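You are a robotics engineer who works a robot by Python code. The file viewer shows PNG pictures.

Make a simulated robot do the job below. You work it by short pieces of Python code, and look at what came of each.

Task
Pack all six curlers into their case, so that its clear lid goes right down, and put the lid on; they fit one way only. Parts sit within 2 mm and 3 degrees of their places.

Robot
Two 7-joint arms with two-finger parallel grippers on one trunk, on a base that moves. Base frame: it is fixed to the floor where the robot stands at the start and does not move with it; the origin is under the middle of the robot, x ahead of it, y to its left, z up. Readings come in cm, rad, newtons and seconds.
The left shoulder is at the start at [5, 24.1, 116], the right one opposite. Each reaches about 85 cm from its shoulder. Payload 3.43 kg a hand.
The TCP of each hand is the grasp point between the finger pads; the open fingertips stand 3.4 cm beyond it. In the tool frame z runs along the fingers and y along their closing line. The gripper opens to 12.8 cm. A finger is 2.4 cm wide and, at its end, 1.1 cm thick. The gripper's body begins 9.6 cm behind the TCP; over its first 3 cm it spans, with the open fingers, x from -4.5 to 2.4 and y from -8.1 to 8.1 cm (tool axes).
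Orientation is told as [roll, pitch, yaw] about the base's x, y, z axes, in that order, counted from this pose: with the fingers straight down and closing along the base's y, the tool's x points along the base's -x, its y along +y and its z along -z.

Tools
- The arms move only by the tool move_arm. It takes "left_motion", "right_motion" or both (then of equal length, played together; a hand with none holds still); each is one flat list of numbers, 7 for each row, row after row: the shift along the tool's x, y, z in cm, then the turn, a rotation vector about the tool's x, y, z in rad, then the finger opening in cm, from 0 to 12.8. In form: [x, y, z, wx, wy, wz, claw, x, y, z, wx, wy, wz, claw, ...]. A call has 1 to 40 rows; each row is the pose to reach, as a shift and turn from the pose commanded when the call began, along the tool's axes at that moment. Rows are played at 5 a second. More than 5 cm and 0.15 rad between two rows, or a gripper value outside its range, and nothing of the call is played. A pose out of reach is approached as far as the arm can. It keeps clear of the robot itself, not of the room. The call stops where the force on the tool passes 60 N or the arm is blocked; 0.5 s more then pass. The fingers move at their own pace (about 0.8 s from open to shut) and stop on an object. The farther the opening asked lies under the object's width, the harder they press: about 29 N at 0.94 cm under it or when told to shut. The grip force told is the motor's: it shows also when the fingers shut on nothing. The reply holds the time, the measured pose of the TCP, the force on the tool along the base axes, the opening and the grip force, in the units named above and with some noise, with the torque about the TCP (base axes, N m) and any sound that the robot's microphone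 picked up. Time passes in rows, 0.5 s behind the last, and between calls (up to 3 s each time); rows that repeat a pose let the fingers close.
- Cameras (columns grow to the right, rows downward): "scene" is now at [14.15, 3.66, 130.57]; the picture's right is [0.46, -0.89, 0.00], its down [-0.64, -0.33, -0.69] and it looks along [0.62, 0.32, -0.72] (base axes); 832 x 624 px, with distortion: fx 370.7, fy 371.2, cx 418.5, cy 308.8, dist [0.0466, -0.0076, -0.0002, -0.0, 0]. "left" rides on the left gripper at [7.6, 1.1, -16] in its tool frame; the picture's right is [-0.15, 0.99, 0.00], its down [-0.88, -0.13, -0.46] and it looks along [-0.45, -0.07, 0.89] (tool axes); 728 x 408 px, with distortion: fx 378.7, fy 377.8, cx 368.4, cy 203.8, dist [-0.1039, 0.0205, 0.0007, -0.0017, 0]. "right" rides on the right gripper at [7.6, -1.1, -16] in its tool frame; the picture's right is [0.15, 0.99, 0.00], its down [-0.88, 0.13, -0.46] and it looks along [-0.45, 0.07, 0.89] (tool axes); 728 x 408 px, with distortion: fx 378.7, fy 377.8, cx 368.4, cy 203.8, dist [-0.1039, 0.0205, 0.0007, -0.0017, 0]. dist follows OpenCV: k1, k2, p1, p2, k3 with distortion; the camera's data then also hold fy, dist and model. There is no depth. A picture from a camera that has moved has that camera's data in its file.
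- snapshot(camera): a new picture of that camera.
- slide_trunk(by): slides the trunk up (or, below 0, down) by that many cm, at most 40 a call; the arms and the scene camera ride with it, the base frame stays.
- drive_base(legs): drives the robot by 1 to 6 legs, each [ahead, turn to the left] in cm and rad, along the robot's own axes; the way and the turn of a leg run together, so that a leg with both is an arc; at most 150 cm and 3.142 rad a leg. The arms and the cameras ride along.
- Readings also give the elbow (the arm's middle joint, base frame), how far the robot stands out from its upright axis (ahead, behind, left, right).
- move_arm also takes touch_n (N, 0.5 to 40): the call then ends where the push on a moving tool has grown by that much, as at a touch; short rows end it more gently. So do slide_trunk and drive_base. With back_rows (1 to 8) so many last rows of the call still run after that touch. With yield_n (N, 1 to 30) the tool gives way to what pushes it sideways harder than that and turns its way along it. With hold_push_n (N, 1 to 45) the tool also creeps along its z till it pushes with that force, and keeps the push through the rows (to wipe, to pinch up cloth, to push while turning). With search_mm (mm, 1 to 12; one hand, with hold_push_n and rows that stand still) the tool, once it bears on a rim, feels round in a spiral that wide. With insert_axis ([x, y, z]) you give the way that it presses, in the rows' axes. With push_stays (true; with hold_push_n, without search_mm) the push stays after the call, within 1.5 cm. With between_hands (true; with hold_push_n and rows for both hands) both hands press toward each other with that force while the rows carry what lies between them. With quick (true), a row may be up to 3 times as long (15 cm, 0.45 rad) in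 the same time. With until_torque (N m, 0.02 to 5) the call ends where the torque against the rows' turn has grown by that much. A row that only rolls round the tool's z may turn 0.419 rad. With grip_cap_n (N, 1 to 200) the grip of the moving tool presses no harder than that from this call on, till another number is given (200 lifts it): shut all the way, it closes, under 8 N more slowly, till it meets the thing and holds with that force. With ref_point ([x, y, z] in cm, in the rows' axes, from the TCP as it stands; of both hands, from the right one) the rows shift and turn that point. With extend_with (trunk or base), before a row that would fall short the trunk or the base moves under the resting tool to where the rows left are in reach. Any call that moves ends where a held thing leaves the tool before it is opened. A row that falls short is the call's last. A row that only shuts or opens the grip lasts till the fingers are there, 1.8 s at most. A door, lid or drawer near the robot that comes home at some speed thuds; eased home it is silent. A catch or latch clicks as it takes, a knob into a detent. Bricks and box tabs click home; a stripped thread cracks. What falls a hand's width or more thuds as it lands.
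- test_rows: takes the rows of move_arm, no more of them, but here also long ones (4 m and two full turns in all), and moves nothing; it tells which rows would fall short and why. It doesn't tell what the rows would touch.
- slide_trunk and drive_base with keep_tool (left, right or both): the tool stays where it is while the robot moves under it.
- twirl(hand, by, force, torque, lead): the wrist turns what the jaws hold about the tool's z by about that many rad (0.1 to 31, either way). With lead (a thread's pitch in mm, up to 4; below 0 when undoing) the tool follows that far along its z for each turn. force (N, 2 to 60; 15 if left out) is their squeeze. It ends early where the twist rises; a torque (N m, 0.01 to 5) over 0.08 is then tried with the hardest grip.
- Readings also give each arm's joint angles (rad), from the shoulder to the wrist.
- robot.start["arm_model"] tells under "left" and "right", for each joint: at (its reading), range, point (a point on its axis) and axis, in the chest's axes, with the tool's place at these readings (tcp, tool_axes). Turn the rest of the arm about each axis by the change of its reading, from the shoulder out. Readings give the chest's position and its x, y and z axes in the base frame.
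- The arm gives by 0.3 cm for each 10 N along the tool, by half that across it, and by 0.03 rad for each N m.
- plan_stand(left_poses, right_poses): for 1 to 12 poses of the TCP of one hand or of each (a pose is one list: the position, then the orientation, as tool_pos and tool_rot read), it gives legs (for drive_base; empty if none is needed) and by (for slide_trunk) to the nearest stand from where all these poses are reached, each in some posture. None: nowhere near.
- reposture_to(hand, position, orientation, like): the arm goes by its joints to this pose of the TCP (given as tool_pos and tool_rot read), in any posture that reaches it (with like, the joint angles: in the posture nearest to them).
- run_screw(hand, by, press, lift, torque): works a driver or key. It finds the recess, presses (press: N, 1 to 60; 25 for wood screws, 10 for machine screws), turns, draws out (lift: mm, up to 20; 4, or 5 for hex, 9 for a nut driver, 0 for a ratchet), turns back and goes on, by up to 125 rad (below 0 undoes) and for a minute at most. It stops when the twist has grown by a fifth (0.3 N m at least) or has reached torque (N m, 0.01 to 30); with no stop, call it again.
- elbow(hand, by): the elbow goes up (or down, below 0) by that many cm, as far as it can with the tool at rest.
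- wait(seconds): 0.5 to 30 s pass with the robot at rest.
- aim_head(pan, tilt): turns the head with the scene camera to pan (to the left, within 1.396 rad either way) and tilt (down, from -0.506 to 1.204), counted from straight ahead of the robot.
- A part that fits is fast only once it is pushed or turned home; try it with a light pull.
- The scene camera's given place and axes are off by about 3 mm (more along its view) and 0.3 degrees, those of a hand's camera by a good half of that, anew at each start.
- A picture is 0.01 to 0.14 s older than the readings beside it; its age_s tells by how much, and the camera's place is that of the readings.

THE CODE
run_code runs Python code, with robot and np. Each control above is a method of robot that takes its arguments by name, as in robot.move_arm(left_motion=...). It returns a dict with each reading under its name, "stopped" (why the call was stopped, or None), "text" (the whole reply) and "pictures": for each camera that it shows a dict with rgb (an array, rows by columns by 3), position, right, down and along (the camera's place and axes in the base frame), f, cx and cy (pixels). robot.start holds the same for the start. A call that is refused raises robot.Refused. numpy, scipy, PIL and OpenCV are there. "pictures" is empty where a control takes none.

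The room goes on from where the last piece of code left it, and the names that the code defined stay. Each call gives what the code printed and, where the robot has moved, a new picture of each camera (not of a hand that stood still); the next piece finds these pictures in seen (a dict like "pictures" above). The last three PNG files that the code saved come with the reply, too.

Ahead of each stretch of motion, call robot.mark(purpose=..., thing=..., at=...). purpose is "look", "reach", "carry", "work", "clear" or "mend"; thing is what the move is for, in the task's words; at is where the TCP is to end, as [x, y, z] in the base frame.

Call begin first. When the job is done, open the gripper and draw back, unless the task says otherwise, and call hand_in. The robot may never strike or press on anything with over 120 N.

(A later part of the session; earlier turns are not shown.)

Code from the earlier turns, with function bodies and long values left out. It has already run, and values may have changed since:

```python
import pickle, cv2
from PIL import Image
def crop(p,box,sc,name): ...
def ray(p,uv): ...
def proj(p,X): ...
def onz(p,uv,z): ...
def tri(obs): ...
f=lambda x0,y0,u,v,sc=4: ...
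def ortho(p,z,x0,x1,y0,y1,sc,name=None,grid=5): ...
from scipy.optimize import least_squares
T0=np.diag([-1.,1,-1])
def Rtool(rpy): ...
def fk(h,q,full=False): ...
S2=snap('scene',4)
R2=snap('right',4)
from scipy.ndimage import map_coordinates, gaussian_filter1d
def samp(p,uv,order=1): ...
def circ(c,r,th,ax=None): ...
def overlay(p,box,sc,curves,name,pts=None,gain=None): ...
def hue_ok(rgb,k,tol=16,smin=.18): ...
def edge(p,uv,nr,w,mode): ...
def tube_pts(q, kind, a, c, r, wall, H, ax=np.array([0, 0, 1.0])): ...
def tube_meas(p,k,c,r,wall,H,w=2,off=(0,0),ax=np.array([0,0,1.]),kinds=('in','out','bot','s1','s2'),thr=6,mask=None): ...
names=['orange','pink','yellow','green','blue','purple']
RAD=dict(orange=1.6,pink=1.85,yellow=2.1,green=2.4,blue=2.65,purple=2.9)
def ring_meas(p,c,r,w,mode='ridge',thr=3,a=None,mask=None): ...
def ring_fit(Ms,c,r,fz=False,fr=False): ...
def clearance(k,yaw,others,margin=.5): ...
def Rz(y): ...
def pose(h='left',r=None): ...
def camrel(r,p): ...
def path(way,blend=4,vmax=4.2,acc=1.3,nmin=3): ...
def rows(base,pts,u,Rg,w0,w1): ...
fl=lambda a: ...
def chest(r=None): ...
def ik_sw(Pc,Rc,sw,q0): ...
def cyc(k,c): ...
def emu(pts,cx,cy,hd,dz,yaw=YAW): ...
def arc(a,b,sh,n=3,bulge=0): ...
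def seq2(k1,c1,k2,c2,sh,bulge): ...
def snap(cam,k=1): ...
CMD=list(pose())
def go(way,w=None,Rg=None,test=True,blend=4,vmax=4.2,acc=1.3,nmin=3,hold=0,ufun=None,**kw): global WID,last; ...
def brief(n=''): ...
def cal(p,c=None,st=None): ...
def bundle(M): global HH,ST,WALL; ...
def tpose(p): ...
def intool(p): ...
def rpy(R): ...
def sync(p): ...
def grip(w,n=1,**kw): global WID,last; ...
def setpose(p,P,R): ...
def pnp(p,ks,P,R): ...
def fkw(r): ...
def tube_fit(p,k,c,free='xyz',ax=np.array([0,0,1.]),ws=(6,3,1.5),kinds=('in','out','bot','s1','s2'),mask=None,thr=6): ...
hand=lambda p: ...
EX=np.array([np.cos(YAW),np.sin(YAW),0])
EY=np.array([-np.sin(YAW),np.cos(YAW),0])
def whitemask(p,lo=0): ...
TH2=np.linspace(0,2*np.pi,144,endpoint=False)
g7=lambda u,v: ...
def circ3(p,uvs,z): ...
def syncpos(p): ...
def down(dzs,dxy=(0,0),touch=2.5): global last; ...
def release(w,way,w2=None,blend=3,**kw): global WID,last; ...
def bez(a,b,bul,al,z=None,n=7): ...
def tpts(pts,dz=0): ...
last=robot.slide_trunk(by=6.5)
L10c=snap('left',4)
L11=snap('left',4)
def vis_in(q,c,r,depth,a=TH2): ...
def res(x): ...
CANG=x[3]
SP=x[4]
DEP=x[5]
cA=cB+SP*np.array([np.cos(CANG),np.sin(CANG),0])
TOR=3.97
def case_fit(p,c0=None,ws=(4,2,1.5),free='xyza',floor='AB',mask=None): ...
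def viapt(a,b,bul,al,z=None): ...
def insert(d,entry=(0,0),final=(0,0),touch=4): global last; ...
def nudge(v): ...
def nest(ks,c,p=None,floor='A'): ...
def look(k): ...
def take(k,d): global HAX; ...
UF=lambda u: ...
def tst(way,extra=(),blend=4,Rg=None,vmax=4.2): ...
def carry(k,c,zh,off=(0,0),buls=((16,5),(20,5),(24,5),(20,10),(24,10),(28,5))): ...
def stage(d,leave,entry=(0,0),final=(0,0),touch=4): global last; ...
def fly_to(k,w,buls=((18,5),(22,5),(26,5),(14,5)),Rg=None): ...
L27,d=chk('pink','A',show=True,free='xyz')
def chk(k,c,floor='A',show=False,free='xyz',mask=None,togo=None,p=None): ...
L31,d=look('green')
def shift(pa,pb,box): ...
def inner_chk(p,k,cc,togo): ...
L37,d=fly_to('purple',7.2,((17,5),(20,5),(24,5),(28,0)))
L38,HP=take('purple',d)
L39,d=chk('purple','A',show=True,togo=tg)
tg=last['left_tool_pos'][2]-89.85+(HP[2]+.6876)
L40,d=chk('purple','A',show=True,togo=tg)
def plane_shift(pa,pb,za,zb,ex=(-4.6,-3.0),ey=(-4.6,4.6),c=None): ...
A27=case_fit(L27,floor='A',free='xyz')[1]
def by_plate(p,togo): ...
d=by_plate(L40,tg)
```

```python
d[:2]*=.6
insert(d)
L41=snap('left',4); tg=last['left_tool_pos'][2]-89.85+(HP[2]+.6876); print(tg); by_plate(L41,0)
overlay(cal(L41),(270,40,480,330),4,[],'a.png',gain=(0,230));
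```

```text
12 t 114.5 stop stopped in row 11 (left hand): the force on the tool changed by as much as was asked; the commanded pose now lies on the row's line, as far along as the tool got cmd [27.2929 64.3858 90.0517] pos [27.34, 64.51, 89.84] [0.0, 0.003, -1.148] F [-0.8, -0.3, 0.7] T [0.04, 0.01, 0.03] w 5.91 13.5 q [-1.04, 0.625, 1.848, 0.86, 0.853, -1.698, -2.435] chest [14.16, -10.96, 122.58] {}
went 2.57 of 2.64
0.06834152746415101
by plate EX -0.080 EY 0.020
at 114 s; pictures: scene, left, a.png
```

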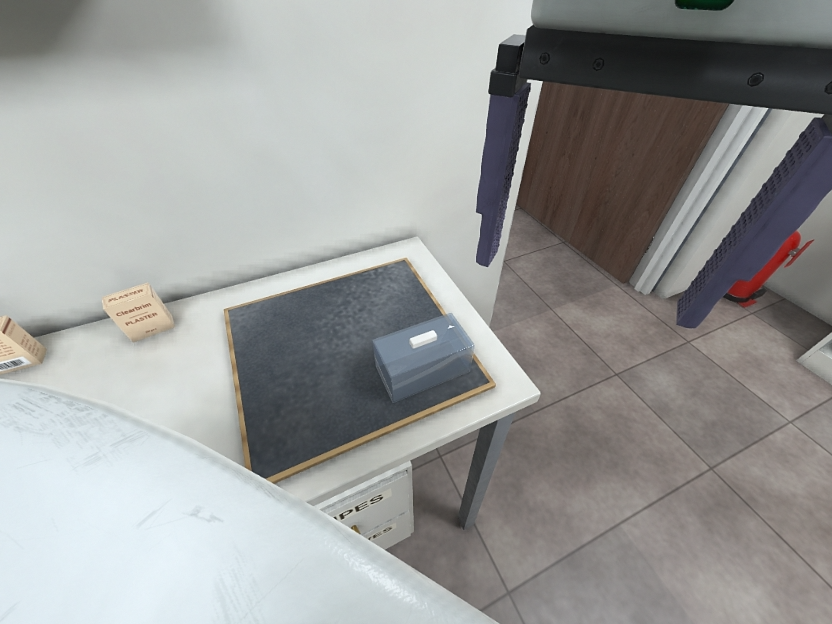

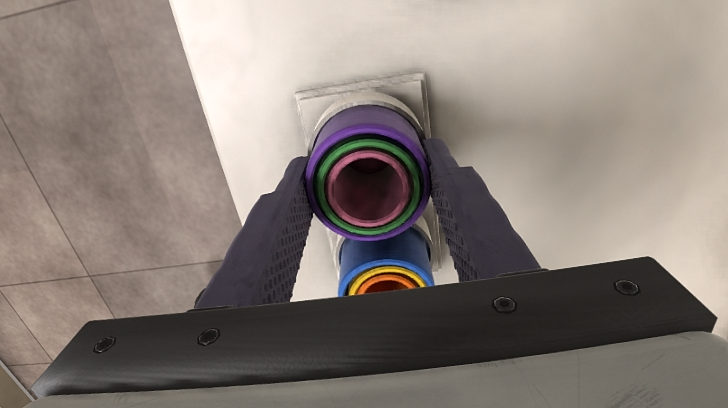

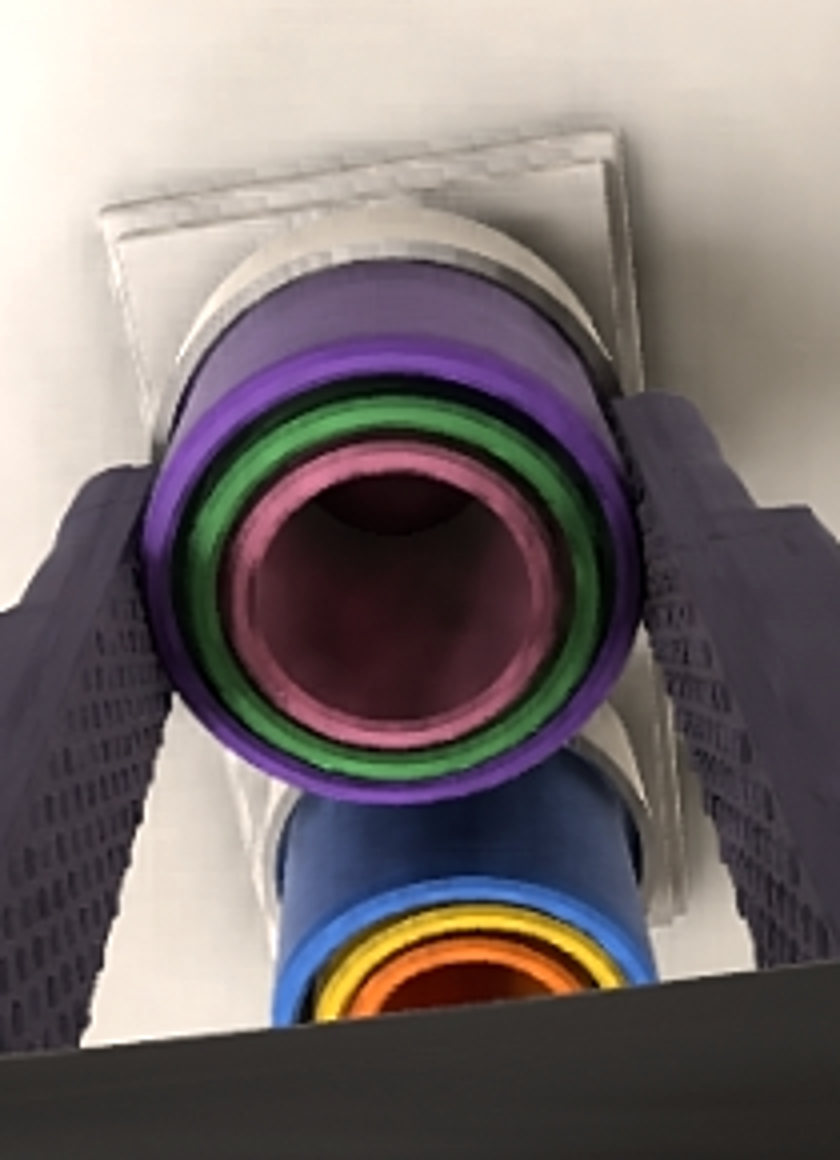

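```python
up=np.r_[CMD[0][:2],97.]; e_=up+3.3*EX
robot.mark(purpose='clear',thing='purple curler',at=fl(e_))
grip(7.3)
go([up,e_],blend=[(2.5,2)])
L42=snap('left',6); r42=last; S4=snap('scene',6); R4=snap('right',6)
print(tpose(L42)[0],rpy(tpose(L42)[1]))
overlay(cal(L42),(280,10,460,220),6,[],'a.png');
crop(S4,(360,300,490,410),8,'b.png'); crop(R4,(405,95,555,240),7,'c.png')
```

```text
t 115.2 stop None cmd [27.2929 64.3858 90.0517] pos [27.55, 64.51, 89.71] [0.0, 0.003, -1.148] F [0.6, -0.9, -0.8] T [-0.03, -0.01, -0.03] w 7.32 0.1 q [-1.038, 0.625, 1.847, 0.86, 0.852, -1.696, -2.435] chest [14.16, -10.95, 122.58] {'left_mean force': [0.13, 0.2, 0.62], 'right_mean force': [0.08, 0.06, 0.07]}
6 t 116.8 stop None cmd [28.6404 61.3735 97.    ] pos [28.72, 61.49, 96.75] [0.0, 0.005, -1.148] F [0.1, -0.1, 0.4] T [0.02, -0.02, 0.0] w 7.32 0.1 q [-1.093, 0.56, 1.92, 1.154, 0.916, -1.904, -2.285] chest [14.16, -10.95, 122.58] {}
[28.6277 61.4428 96.687 ] [ 0.0017  0.0041 -1.1502]
at 117 s; pictures: scene, left, a.png, b.png, c.png
```

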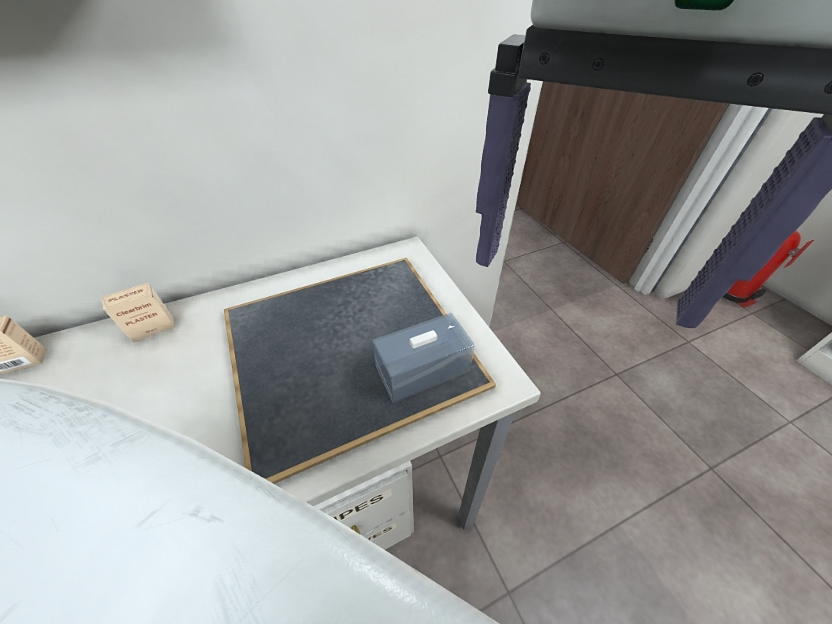

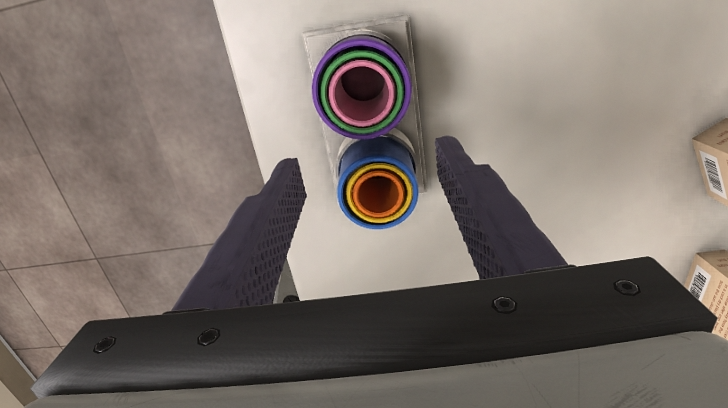

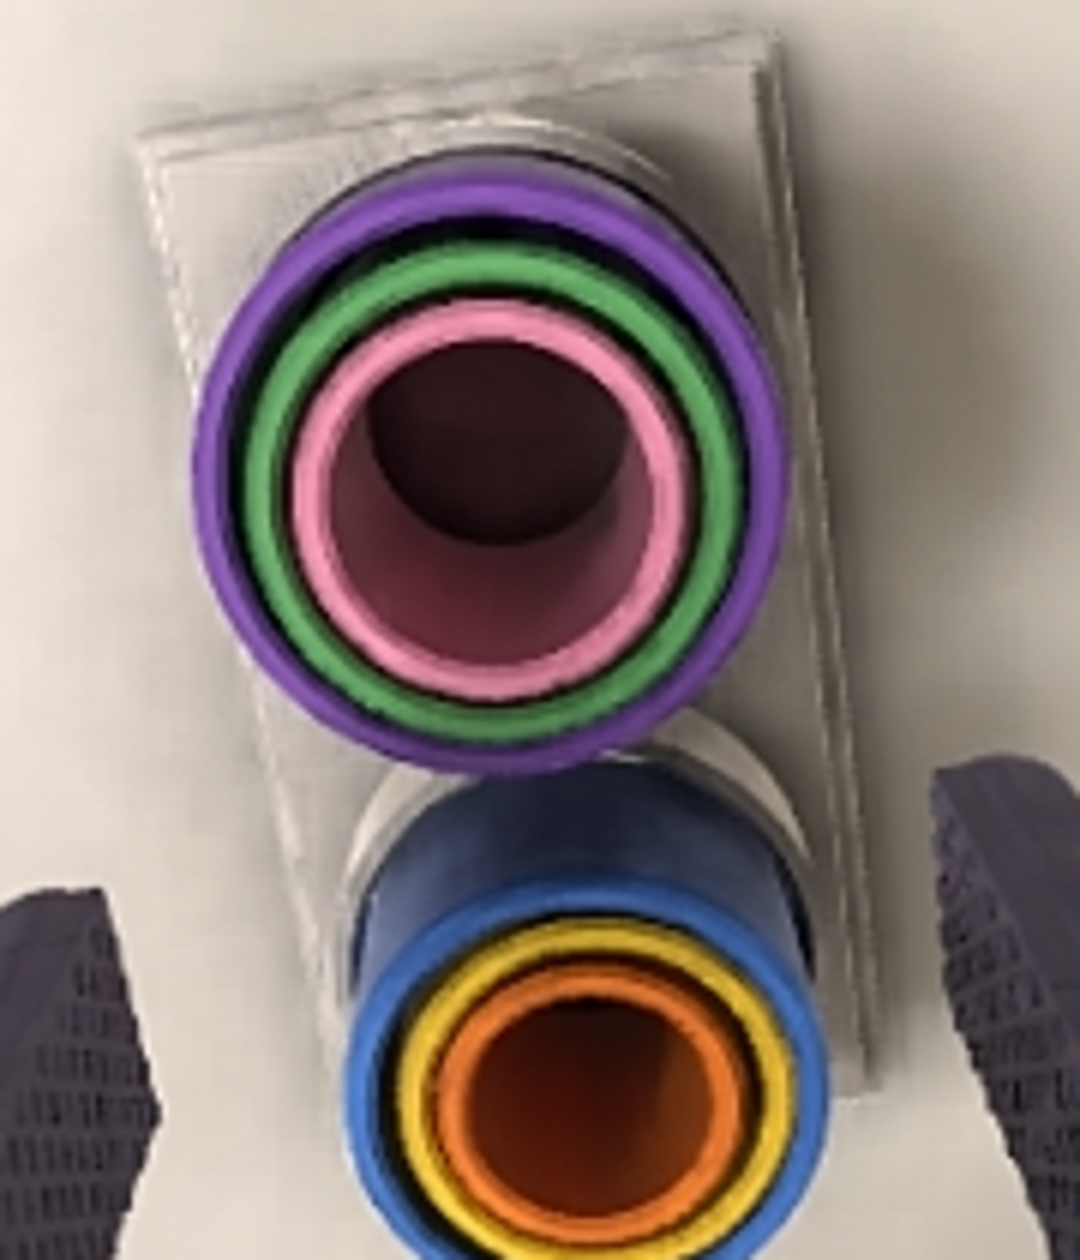

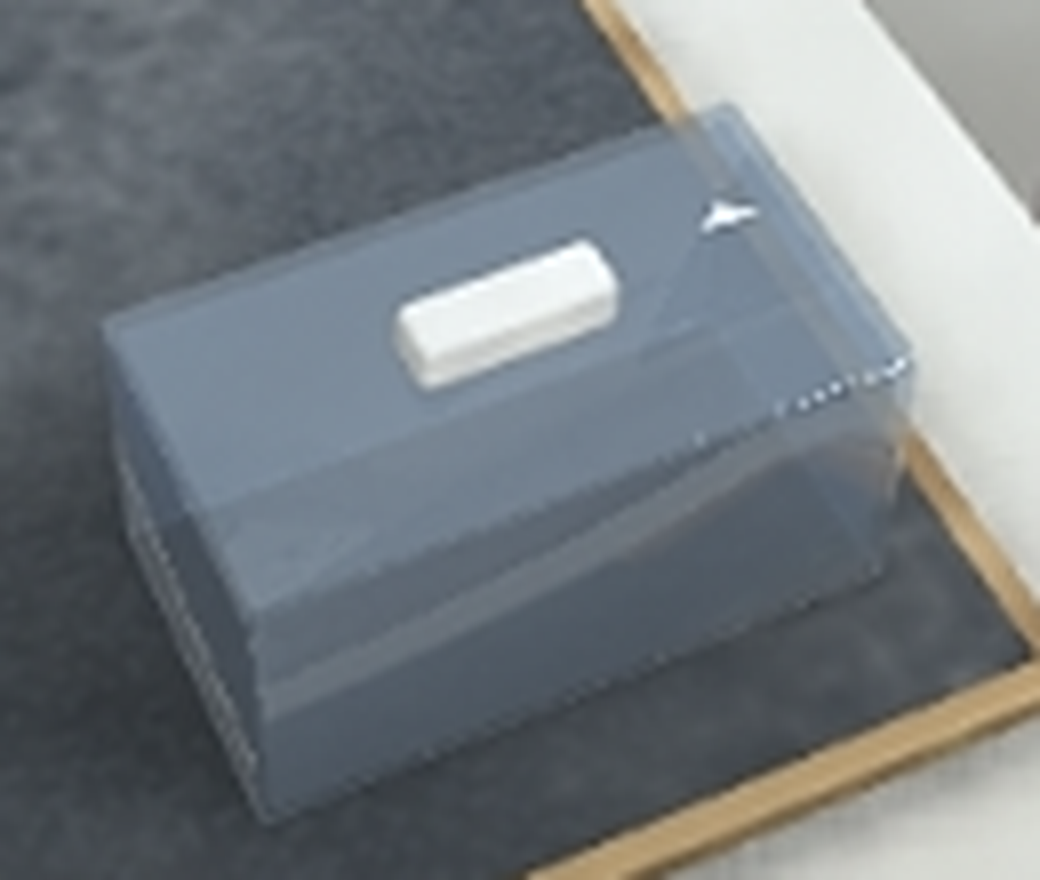

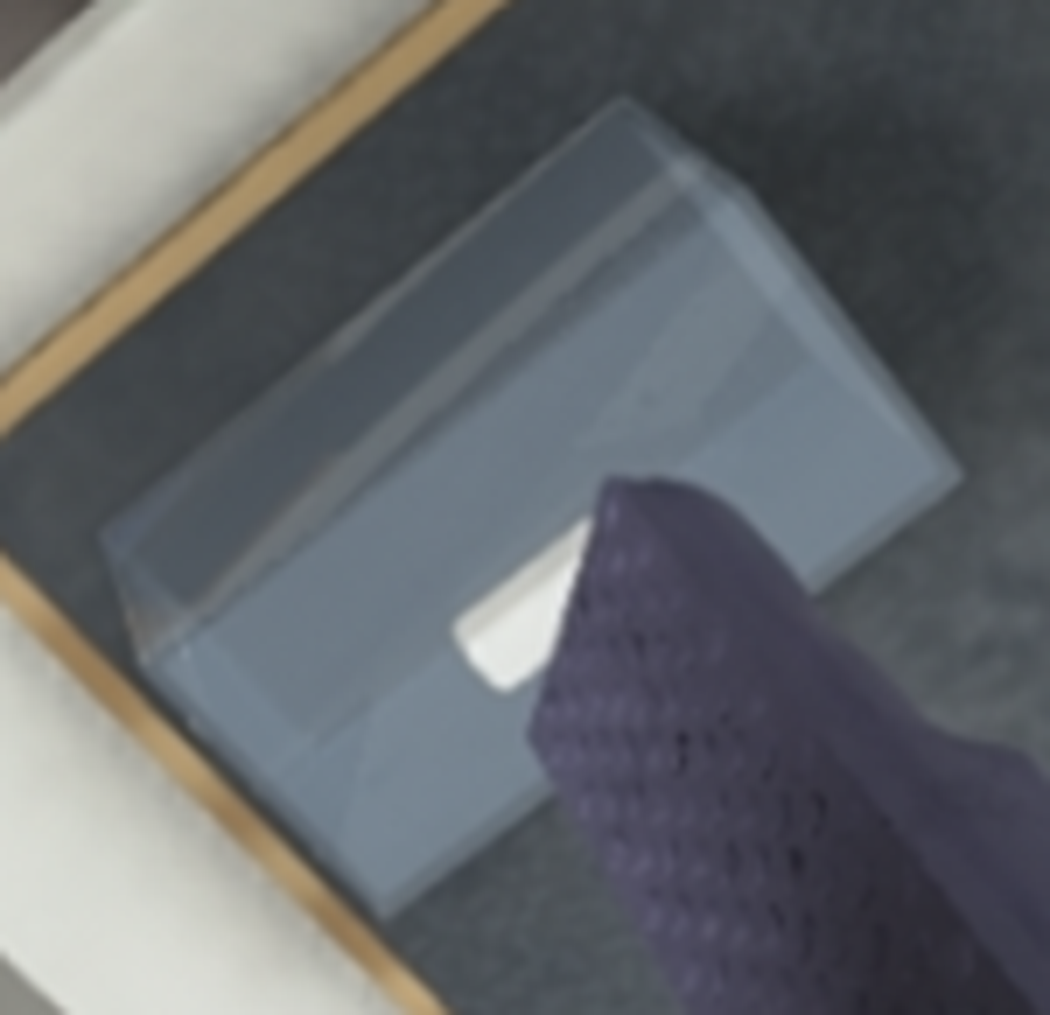

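```python
def rim_centres(p,zt,guess):
    out={}
    for k in names:
        c=np.r_[guess[k][:2],zt]; r=RAD[k]-.19; q=cal(p)
        for it in range(3):
            rr=np.arange(-.3,.301,.02); X=c+(r+rr)[None,:,None]*np.stack([np.cos(TH2),np.sin(TH2),0*TH2],1)[:,None,:]
            rgb=samp(p,proj(q,X).reshape(len(TH2),len(rr),2)); w=(rgb.max(2)-rgb.min(2))*hue_ok(rgb.reshape(-1,3),k,22).reshape(rgb.shape[:2])
            w=np.clip(w/np.maximum(w.max(1,keepdims=True),1)-.35,0,.3); ok=w.sum(1)>.5; o=(w*rr).sum(1)[ok]/w.sum(1)[ok]
            A=np.c_[np.cos(TH2),np.sin(TH2),np.ones(len(TH2))][ok]; z=np.linalg.lstsq(A,o,rcond=None)[0]; c[:2]+=z[:2]; r+=z[2]
        out[k]=(c,r)
    return out
P,R=tpose(L42); zr=P[2]-(r42['left_tool_pos'][2]-89.85)-.6876-TOR
sh=plane_shift(L27,L42,A27[2]-2.5,zr-2.5); A42=np.r_[A27[:2],zr]+sh[0]*EX+sh[1]*EY; UX=-np.array([np.cos(CANG),np.sin(CANG),0]); UY=np.cross([0,0,1.],UX); B42=A42+SP*UX
G={k:(B42 if k in('orange','yellow','blue') else A42) for k in names}
RC42=rim_centres(L42,zr+TOR-.04,G)
for k,(c,r) in RC42.items(): print(k,'%.3f %.3f r-nom %.3f'%((c-G[k])@UX,(c-G[k])@UY,r-(RAD[k]-.195)))
def orth_case(p,A,z,xr=(-5,12),yr=(-5,5),sc=50,gain=(60,240),ux=None):
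    ux=UX if ux is None else ux; uy=np.cross([0,0,1.],ux)
    u=np.arange(xr[0],xr[1],1/sc); v=np.arange(yr[0],yr[1],1/sc); U,V_=np.meshgrid(u,v,indexing='ij')
    X=np.r_[A[:2],z]+U[...,None]*ux+V_[...,None]*uy; g=samp(p,proj(cal(p),X).reshape(*U.shape,2),3)
    im=np.ascontiguousarray(np.clip((g-gain[0])*255/(gain[1]-gain[0]),0,255).astype(np.uint8))
    for a in range(int(xr[0])+1,int(xr[1])):
        for b in range(int(yr[0])+1,int(yr[1])): cv2.circle(im,(int((b-yr[0])*sc),int((a-xr[0])*sc)),1,(255,0,0),-1)
    return im
ims=[]
for p in (L27,L10c,L11):
    cf=case_fit(p,floor='A',free='xyz'); ims.append(orth_case(p,cf[1],cf[1][2]-DEP))
Image.fromarray(np.hstack(ims)).save('a.png')
g8=lambda u,v:f(360,300,u,v,8); g7=lambda u,v:f(405,95,u,v,7)
for nm,a_,b_ in [('top far-left',(100,322),(963,475)),('top far-right',(728,98),(385,918)),('top near-right',(916,358),(142,665)),('bot near-left',(272,825),(625,95)),('bot near-right',(882,570),(100,538))]:
    print(nm,tri([(cal(S4),g8(*a_)),(cal(R4),g7(*b_))]))
print('handle',tri([(cal(S4),g8(583,240)),(cal(R4),g7(503,692))]),tri([(cal(S2),f(300,230,958,260,5)),(cal(R2),f(350,100,315,650,4))]))
```

```text
orange 0.049 -0.038 r-nom -0.008
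pink -0.016 -0.028 r-nom -0.051
yellow 0.034 0.045 r-nom -0.008
green -0.001 -0.020 r-nom 0.006
blue 0.012 -0.046 r-nom 0.048
purple -0.114 -0.019 r-nom 0.027
top far-left (array([65.8426, -7.0563, 90.4334]), [array([-0.1, -0.1]), array([-0.2, -0.1])])
top far-right (array([ 71.7944, -20.127 ,  90.5658]), [array([0., 0.]), array([0., 0.])])
top near-right (array([ 64.3769, -23.3501,  90.903 ]), [array([0.3, 0.2]), array([0.5, 0.2])])
bot near-left (array([ 58.6085, -10.4146,  83.4396]), [array([-0.5, -0.4]), array([-0.7, -0.2])])
bot near-right (array([ 64.9575, -23.4834,  82.8532]), [array([-0.1, -0.1]), array([-0.1, -0. ])])
handle (array([ 66.8747, -16.825 ,  91.6218]), [array([0.2, 0.1]), array([0.2, 0.1])]) (array([ 65.2333, -15.1148,  91.7945]), [array([0.3, 0.2]), array([0.4, 0.2])])
at 117 s; pictures: a.png
```

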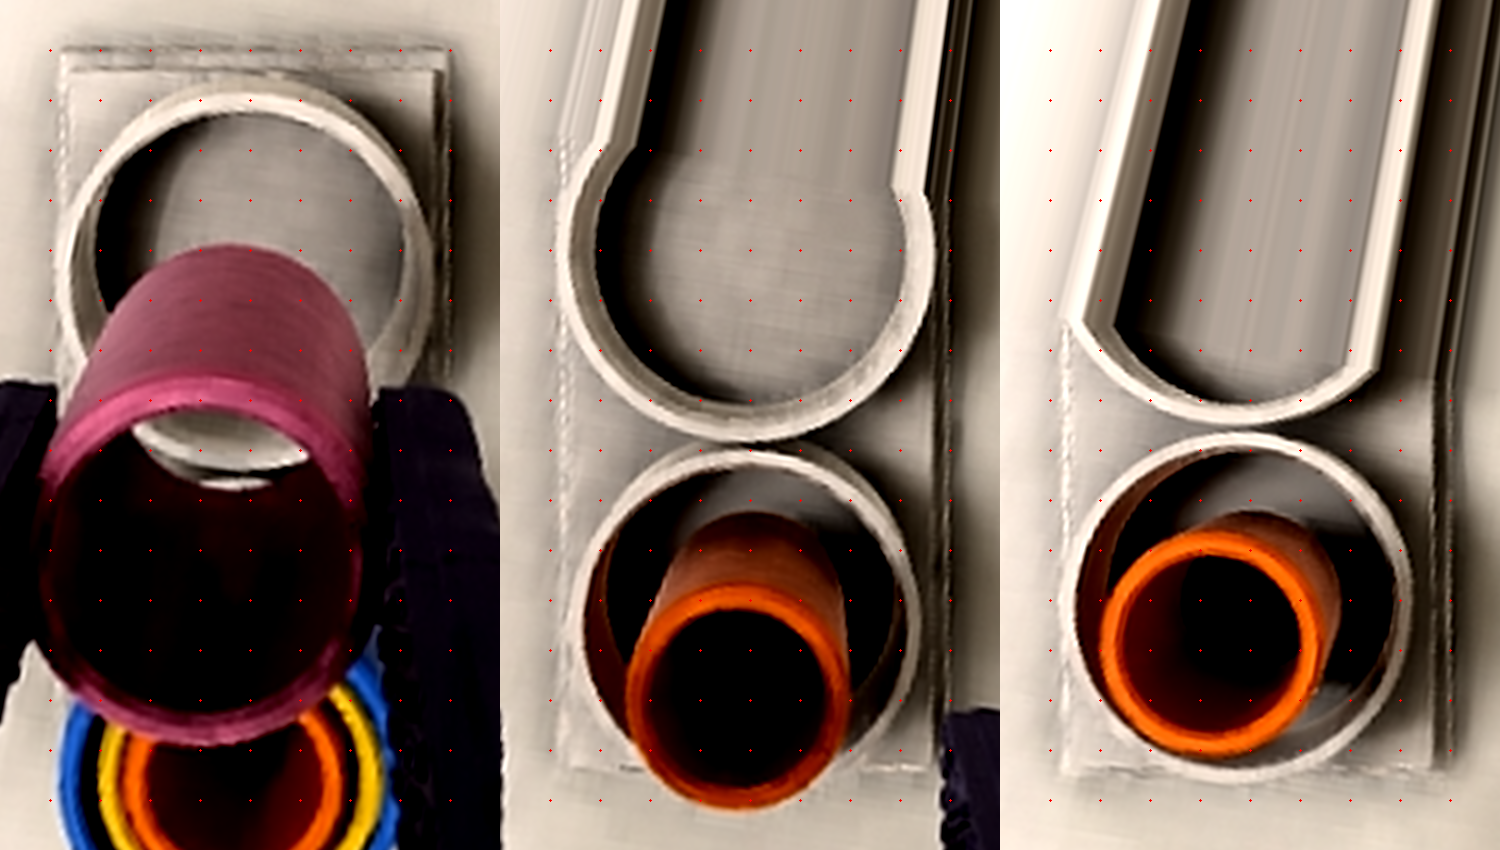

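```python
LC=np.array([65.25,-15.15]); CC=cA+3.33*UX; print(CC)
for bul in (18,22,26):
  for zh in (101.2,102):
    pts=bez(CMD[0],np.r_[LC,97],bul,5,99,9)+[np.r_[LC,93.9],np.r_[LC,98]]+bez(np.r_[LC,98],np.r_[CC[:2],zh],bul,5,103,12)+[np.r_[CC[:2],97],np.r_[CC[:2],93.3]]
    print(bul,zh,len(pts),tpts(pts))
```

```text
[28.8181 61.4303 85.2426]
18 101.2 25 every row is in reach
18 102 25 : row 21, 22 (row 21: joint 1, 6 at its end; short by 2.3 cm and 0.0 rad; another posture of the arm
22 101.2 25 every row is in reach
22 102 25 every row is in reach
26 101.2 25 every row is in reach
26 102 25 every row is in reach
at 117 s; pictures: scene
```

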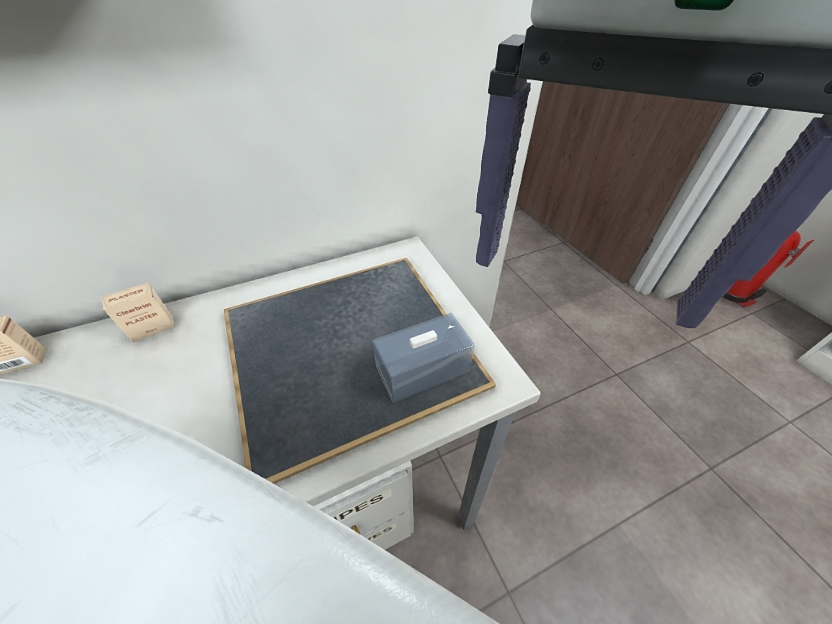

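```python
h=np.r_[LC-0.075*EY[:2],97.3]
robot.mark(purpose='reach',thing='clear lid',at=fl(np.r_[h[:2],93.9]))
way=[viapt(CMD[0],h,22,4,99),h]; print(tst(way,[np.r_[h[:2],93.7],np.r_[h[:2],98]],45))
go(way,w=3.2,Rg=Rz(np.radians(-65.5)),blend=45)
L43=snap('left',6); r43=last; P,R=tpose(L43); print(P,rpy(R))
overlay(cal(L43),(260,0,480,260),5,[],'a.png');
```

```text
('every row is in reach', 27)
25 t 122.1 stop None cmd [ 65.1815 -15.1806  97.3   ] pos [65.26, -15.09, 97.07] [0.002, 0.003, -1.147] F [0.4, 0.0, 0.7] T [0.01, 0.02, 0.0] w 3.31 0.1 q [-1.086, 2.555, 0.836, 1.733, 1.937, -1.094, 0.244] chest [14.15, -10.95, 122.56] {}
[ 65.1827 -15.1942  97.0256] [ 0.0015  0.0017 -1.1458]
at 122 s; pictures: scene, left, a.png
```

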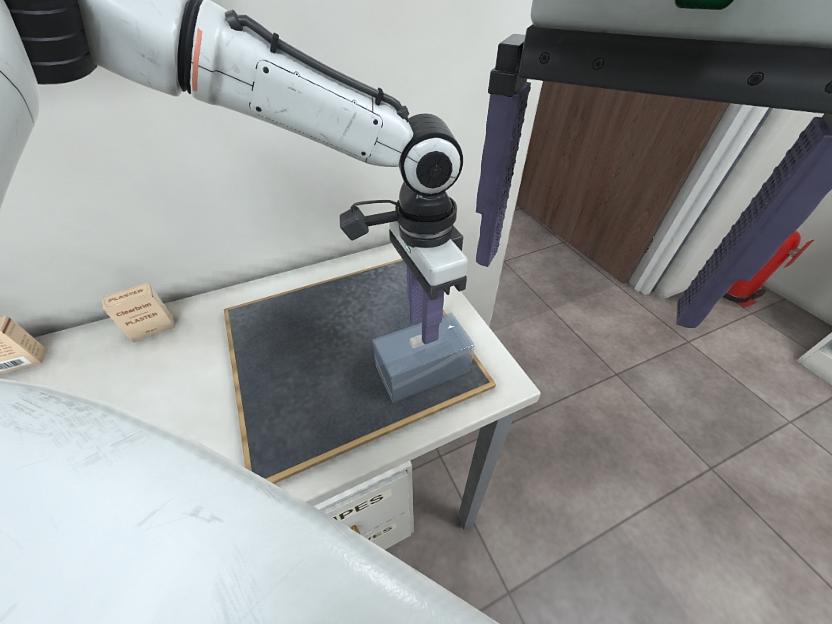

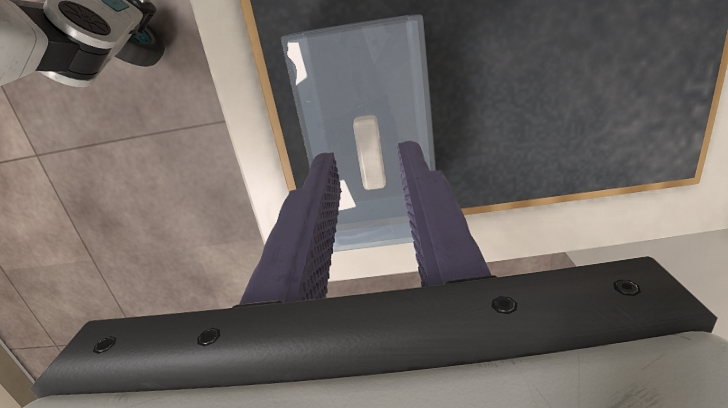

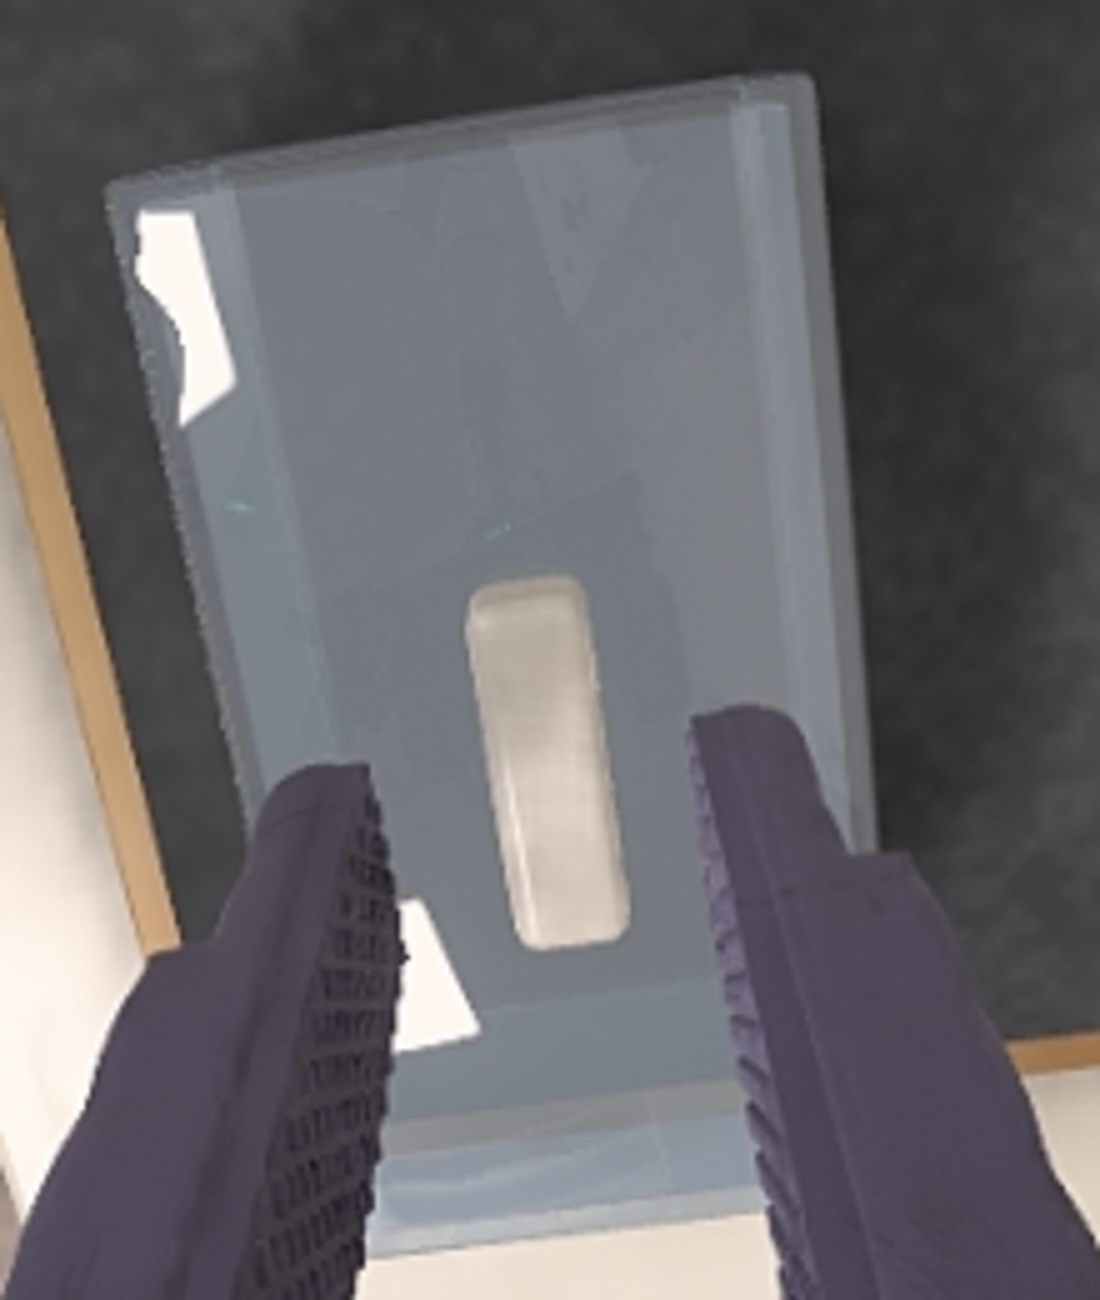

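```python
g5=lambda u,v:f(260,0,u,v,5)
S5=snap('scene',4)
print(tri([(cal(L43),g5(812,67)),(cal(S4),g8(100,322)),(cal(R4),g7(963,475))]))
print(tri([(cal(L43),g5(812,67)),(cal(S5),g8(100,322))]))
print(tri([(cal(L43),g5(812,67)),(cal(L37),(201,220.5))]),tri([(cal(L43),g5(102,182)),(cal(L37),(159.5,273))]),tri([(cal(L43),g5(102,182)),(cal(L31),(389,237.5))]))
def line_meas(p,a,b,out,w,mode='abs',n=30,thr=4):
    q=cal(p); X=a+np.linspace(0,1,n)[:,None]*(b-a); uv=proj(q,X); tg=proj(q,X+(b-a)*1e-3)-uv
    nr=np.c_[tg[:,1],-tg[:,0]]; nr/=np.linalg.norm(nr,axis=1,keepdims=True); nr*=np.sign(((proj(q,X+out*.01)-uv)*nr).sum(1))[:,None]
    m,sc=edge(p,uv,nr,w,mode); return m[sc>thr]
def lid_edges(p,c,yaw,Lh=7.25,Wh=4.0,w=3,side=(-6.5,-.5),far=(-1.5,1.5),modes=('down','abs','down','down'),pr=True):
    ux=np.array([np.cos(yaw),np.sin(yaw),0]);uy=np.cross([0,0,1.],ux); o={}; pts=[]
    for (nm,a,b,n_),md in zip([('near',(-Lh,-Wh+.4),(-Lh,Wh-.4),-ux),('far',(Lh,far[0]),(Lh,far[1]),ux),('left',(side[0],Wh),(side[1],Wh),uy),('right',(side[0],-Wh),(side[1],-Wh),-uy)],modes):
        m=line_meas(p,c+a[0]*ux+a[1]*uy,c+b[0]*ux+b[1]*uy,n_,w,md)
        if len(m)<4: continue
        pts.append(m); X=onz(cal(p),m,c[2])-c; u,v=X@ux,X@uy
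        if nm in('near','far'): u,v=v,u
        z=least_squares(lambda x:x[0]+x[1]*(u-u.mean())-v,[np.median(v),0],loss='cauchy',f_scale=.02).x
        o[nm]=(round(z[0],3),round(z[1]*(-1 if nm in('near','far') else 1),4),len(m))
    lid_edges.pts=np.concatenate(pts)
    if pr: print({k:tuple(float(x) for x in v) for k,v in o.items()})
    return o
for z_ in (90.0,90.4):
    X=onz(cal(L43),[g5(812,67),g5(102,182),g5(560,1237)],z_); yw=np.arctan2(*(X[0]-X[1])[1::-1])-np.pi/2; ux=np.array([np.cos(yw),np.sin(yw),0]); Ln=(X[2]-X[0])@ux; Wd=np.linalg.norm(X[0]-X[1])
    c=(X[0]+X[1])/2+ux*Ln/2; print(z_,c,np.degrees(yw),Ln,Wd); lid_edges(L43,c,yw,Ln/2,Wd/2)
    print(' handle base near',(onz(cal(L43),g5(525,579),z_)-c)@ux,' top far',[(onz(cal(L43),g5(575,946),z_+hh)-c)@ux for hh in (1.0,1.2,1.4)])
```

```text
(array([65.9904, -6.988 , 90.2188]), [array([-0.4,  0.5]), array([-0.3,  0. ]), array([-0.2,  0.2])])
(array([66.0125, -6.9979, 90.1772]), [array([-0.1,  0.8]), array([-0.2,  0. ])])
(array([63.822 , -5.7549, 91.6181]), [array([-30.2, -38.3]), array([30.6, 27.8])]) (array([ 58.8149, -10.2715,  90.1572]), [array([0.9, 0.6]), array([-0.8, -0.3])]) (array([ 58.1171, -10.3711,  83.8132]), [array([ 9.7, -5.1]), array([-8.4,  4.5])])
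90.0 [ 65.4303 -15.3184  90.    ] -65.53991849605444 14.738842869841413 8.018722489081783
{'near': (-7.396, -0.0029, 30.0), 'far': (7.389, -0.0149, 30.0), 'left': (4.004, -0.0037, 30.0), 'right': (-4.031, -0.0033, 28.0)}
 handle base near [-2.1225]  top far [array([2.3807]), array([2.2891]), array([2.1976])]
90.4 [ 65.3914 -15.1898  90.4   ] -65.53991849605443 14.480419220798348 7.878126138025458
{'near': (-7.266, -0.0028, 30.0), 'far': (7.26, -0.0173, 30.0), 'left': (3.936, -0.0035, 30.0), 'right': (-3.961, 0.0, 29.0)}
 handle base near [-2.0853]  top far [array([2.3309]), array([2.2394]), array([2.1479])]
at 122 s; pictures: none, as the robot has not moved
```

```python
LID=np.array([65.41,-15.255,90.2]); LL,LW=7.33,3.985
P,R=tpose(L43); d=LID-P; t=CMD[0]+d-0.075*EY+[0,0,3.7]
go([np.r_[t[:2],CMD[0][2]-.8],t],blend=.8,acc=.6)
L44a=snap('left',4)
grip(0,grip_cap_n=22)
L44=snap('left',6); r44=last
for p in (L44a,L44):
    P,R=tpose(p); print(P,rpy(R),'vertical in hand',T0@R.T@[0,0,1.])
    for zh in (-3.6,-3.8): lid_edges(hand(p),np.array([0,.075,zh]),0,LL,LW,w=4,side=(-6.5,-1.8),far=(-.8,.3))
overlay(cal(L44),(260,0,480,290),4.5,[],'a.png',lid_edges.pts);
```

```text
5 t 123.5 stop None cmd [ 65.3404 -15.272   94.1744] pos [65.44, -15.22, 93.84] [0.002, 0.002, -1.147] F [0.0, -0.3, -0.4] T [0.01, -0.02, 0.02] w 3.32 0.1 q [-1.161, 2.562, 0.831, 1.716, 1.88, -1.047, 0.262] chest [14.15, -10.95, 122.59] {}
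 t 125.0 stop None cmd [ 65.3404 -15.272   94.1744] pos [65.44, -15.21, 93.84] [0.001, 0.002, -1.147] F [-1.1, -0.3, 0.0] T [0.0, 0.01, -0.04] w 1.35 18.2 q [-1.161, 2.562, 0.831, 1.717, 1.88, -1.047, 0.262] chest [14.16, -10.95, 122.59] {'left_mean force': [0.13, -0.04, 0.4], 'right_mean force': [-0.15, 0.04, -0.28]}
[ 65.4653 -15.1481  93.9564] [ 0.0008  0.0017 -1.1455] vertical in hand [-0.0017  0.0008  1.    ]
{'near': (-7.263, -0.0027, 30.0), 'far': (7.317, -0.0007, 30.0), 'left': (3.925, -0.0015, 30.0), 'right': (-3.998, -0.0014, 30.0)}
{'near': (-7.257, -0.0009, 30.0), 'far': (7.469, 0.0013, 30.0), 'left': (3.954, -0.0012, 30.0), 'right': (-4.051, -0.001, 30.0)}
[ 65.463  -15.1411  93.9575] [ 0.0005  0.0016 -1.1453] vertical in hand [-0.0016  0.0005  1.    ]
{'near': (-7.261, -0.0008, 30.0), 'far': (7.316, 0.0166, 30.0), 'left': (3.981, -0.0, 30.0), 'right': (-3.942, -0.0008, 30.0)}
{'near': (-7.258, 0.0004, 30.0), 'far': (7.47, 0.0126, 30.0), 'left': (4.01, -0.0005, 30.0), 'right': (-3.994, -0.0006, 30.0)}
at 125 s; pictures: scene, left, a.png
```

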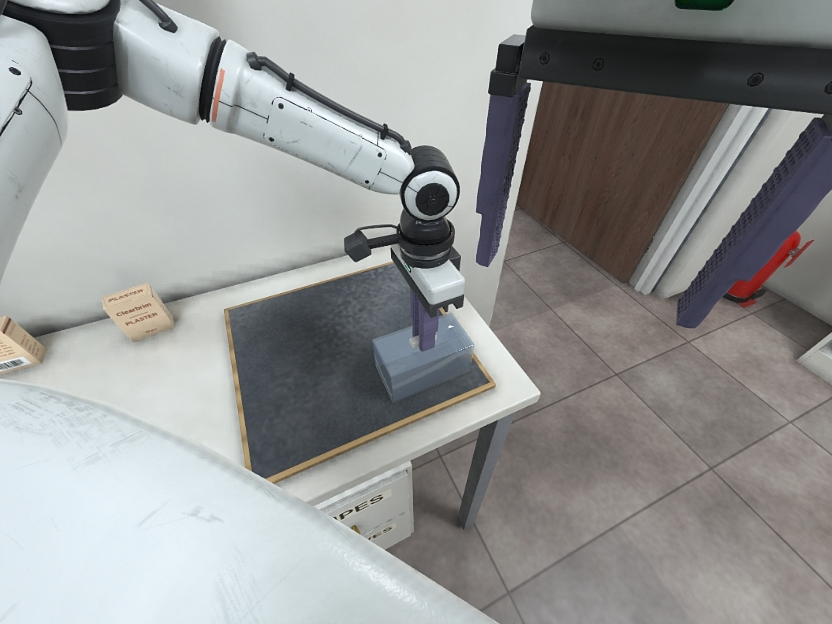

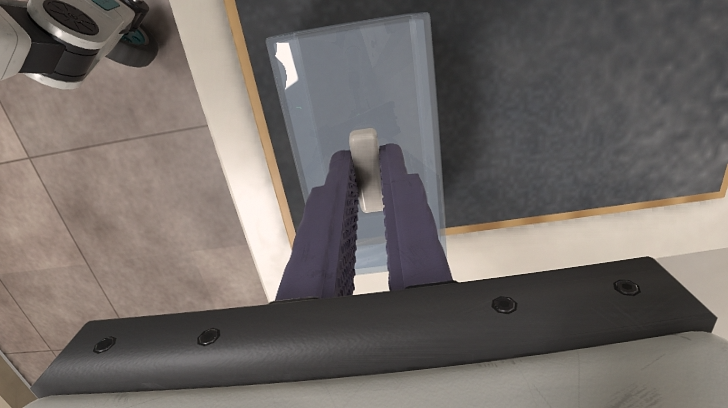

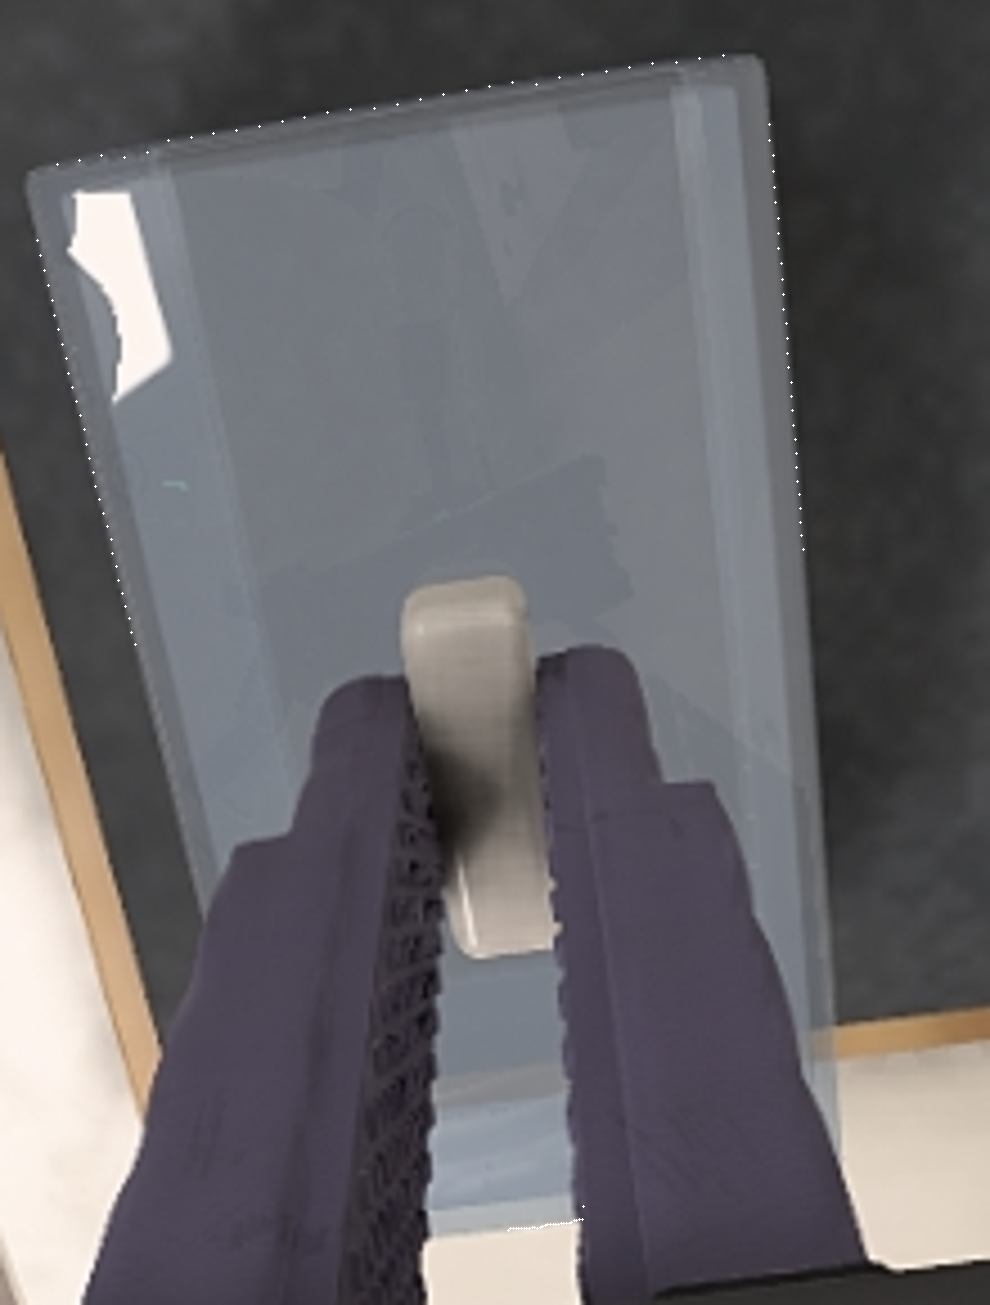

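```python
LH=np.array([.065,.089,-3.7]); RL=Rz(CANG-np.pi)
a=np.r_[CMD[0][:2],100.]
for zh in (102,102.5,103):
  for bul,al,zv in [(20,8,103),(24,5,103),(24,10,104),(28,10,104)]:
    tgt=np.r_[(CC-LH[0]*UX-LH[1]*UY-.07*EY)[:2],zh]
    print(zh,bul,al,tst([a,viapt(a,tgt,bul,al,zv),tgt],[np.r_[tgt[:2],97],np.r_[tgt[:2],93.2]],[(3,4),(45,45)],RL,3.8))
```

```text
102 20 8 (': row 24, 25 (row 24: joint 1, 6 at its end; short by 1.9 cm and 0.0 rad; another posture of the arm', 30)
102 24 5 ('every row is in reach', 31)
102 24 10 (': row 25, 26 (row 25: joint 1, 6 at its end; short by 2.5 cm and 0.0 rad; another posture of the arm', 31)
102 28 10 ('every row is in reach', 32)
102.5 20 8 (': row 22, 23, 24, 25, 26, 27, 28 (row 22: joint 1, 6 at its end; short by 1.9 cm and 0.0 rad; anothe', 30)
102.5 24 5 (': row 24, 25, 26, 27, 28, 29 (row 24: joint 1, 6 at its end; short by 3.6 cm and 0.0 rad; another po', 31)
102.5 24 10 (': row 23, 24, 25, 26, 27, 28, 29 (row 23: joint 1, 6 at its end; short by 1.3 cm and 0.0 rad; anothe', 31)
102.5 28 10 (': row 25, 26, 27, 28, 29, 30 (row 25: joint 1, 6 at its end; short by 1.3 cm and 0.0 rad; another po', 32)
103 20 8 (': row 21, 22, 23, 24, 25, 26, 27, 28 (row 21: joint 1, 6 at its end; short by 1.0 cm and 0.0 rad; an', 30)
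103 24 5 (': row 23, 24, 25, 26, 27, 28, 29 (row 23: joint 1, 6 at its end; short by 2.6 cm and 0.0 rad; anothe', 31)
103 24 10 (': row 22, 23, 24, 25, 26, 27, 28, 29 (row 22: joint 1, 6 at its end; short by 1.3 cm and 0.0 rad; an', 31)
103 28 10 (': row 24, 25, 26, 27, 28, 29, 30 (row 24: joint 1, 6 at its end; short by 1.2 cm and 0.0 rad; anothe', 32)
at 125 s; pictures: scene
```

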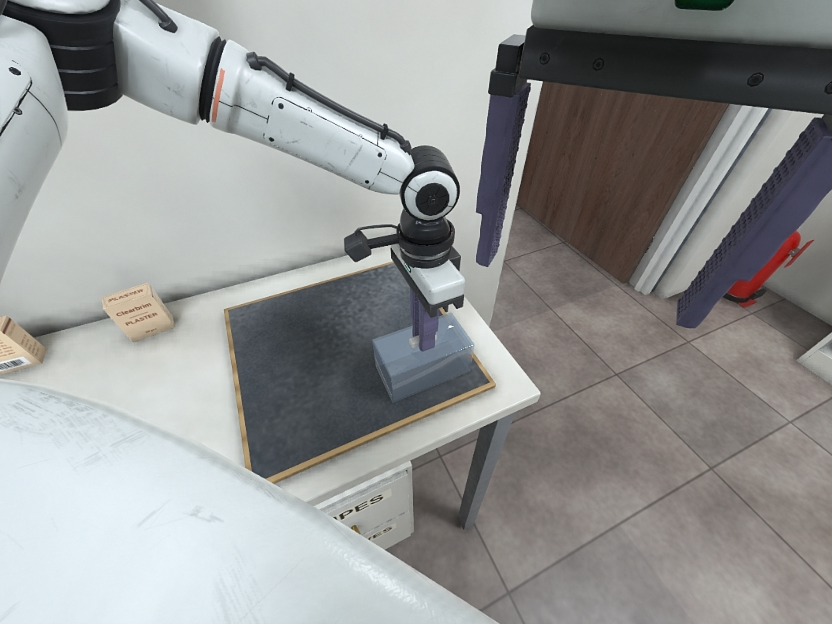

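```python
for zh in (101.8,102.2,102.5):
  for bul,al in [(26,8),(28,12),(30,12),(30,16)]:
    tgt=np.r_[(CC-LH[0]*UX-LH[1]*UY-.07*EY)[:2],zh]; a=np.r_[CMD[0][:2],100.]
    print(zh,bul,al,tst([a,viapt(a,tgt,bul,al,zh+.7),tgt],[np.r_[tgt[:2],97],np.r_[tgt[:2],93.2]],[(3,4),(45,45)],RL,3.8))
```

```text
101.8 26 8 ('every row is in reach', 31)
101.8 28 12 ('every row is in reach', 32)
101.8 30 12 ('every row is in reach', 32)
101.8 30 16 ('every row is in reach', 32)
102.2 26 8 ('every row is in reach', 31)
102.2 28 12 ('every row is in reach', 32)
102.2 30 12 ('every row is in reach', 32)
102.2 30 16 ('every row is in reach', 32)
102.5 26 8 (': row 25, 26, 27, 28, 29 (row 25: joint 1, 6 at its end; short by 3.8 cm and 0.0 rad; another postur', 31)
102.5 28 12 (': row 26, 27, 28, 29, 30 (row 26: joint 1, 6 at its end; short by 1.2 cm and 0.0 rad; another postur', 32)
102.5 30 12 (': row 27, 28, 29, 30 (row 27: joint 1, 6 at its end; short by 2.5 cm and 0.0 rad; another posture of', 32)
102.5 30 16 (': row 28, 29, 30 (row 28: joint 1, 6 at its end; short by 3.2 cm and 0.0 rad; another posture of the', 32)
at 125 s; pictures: scene
```

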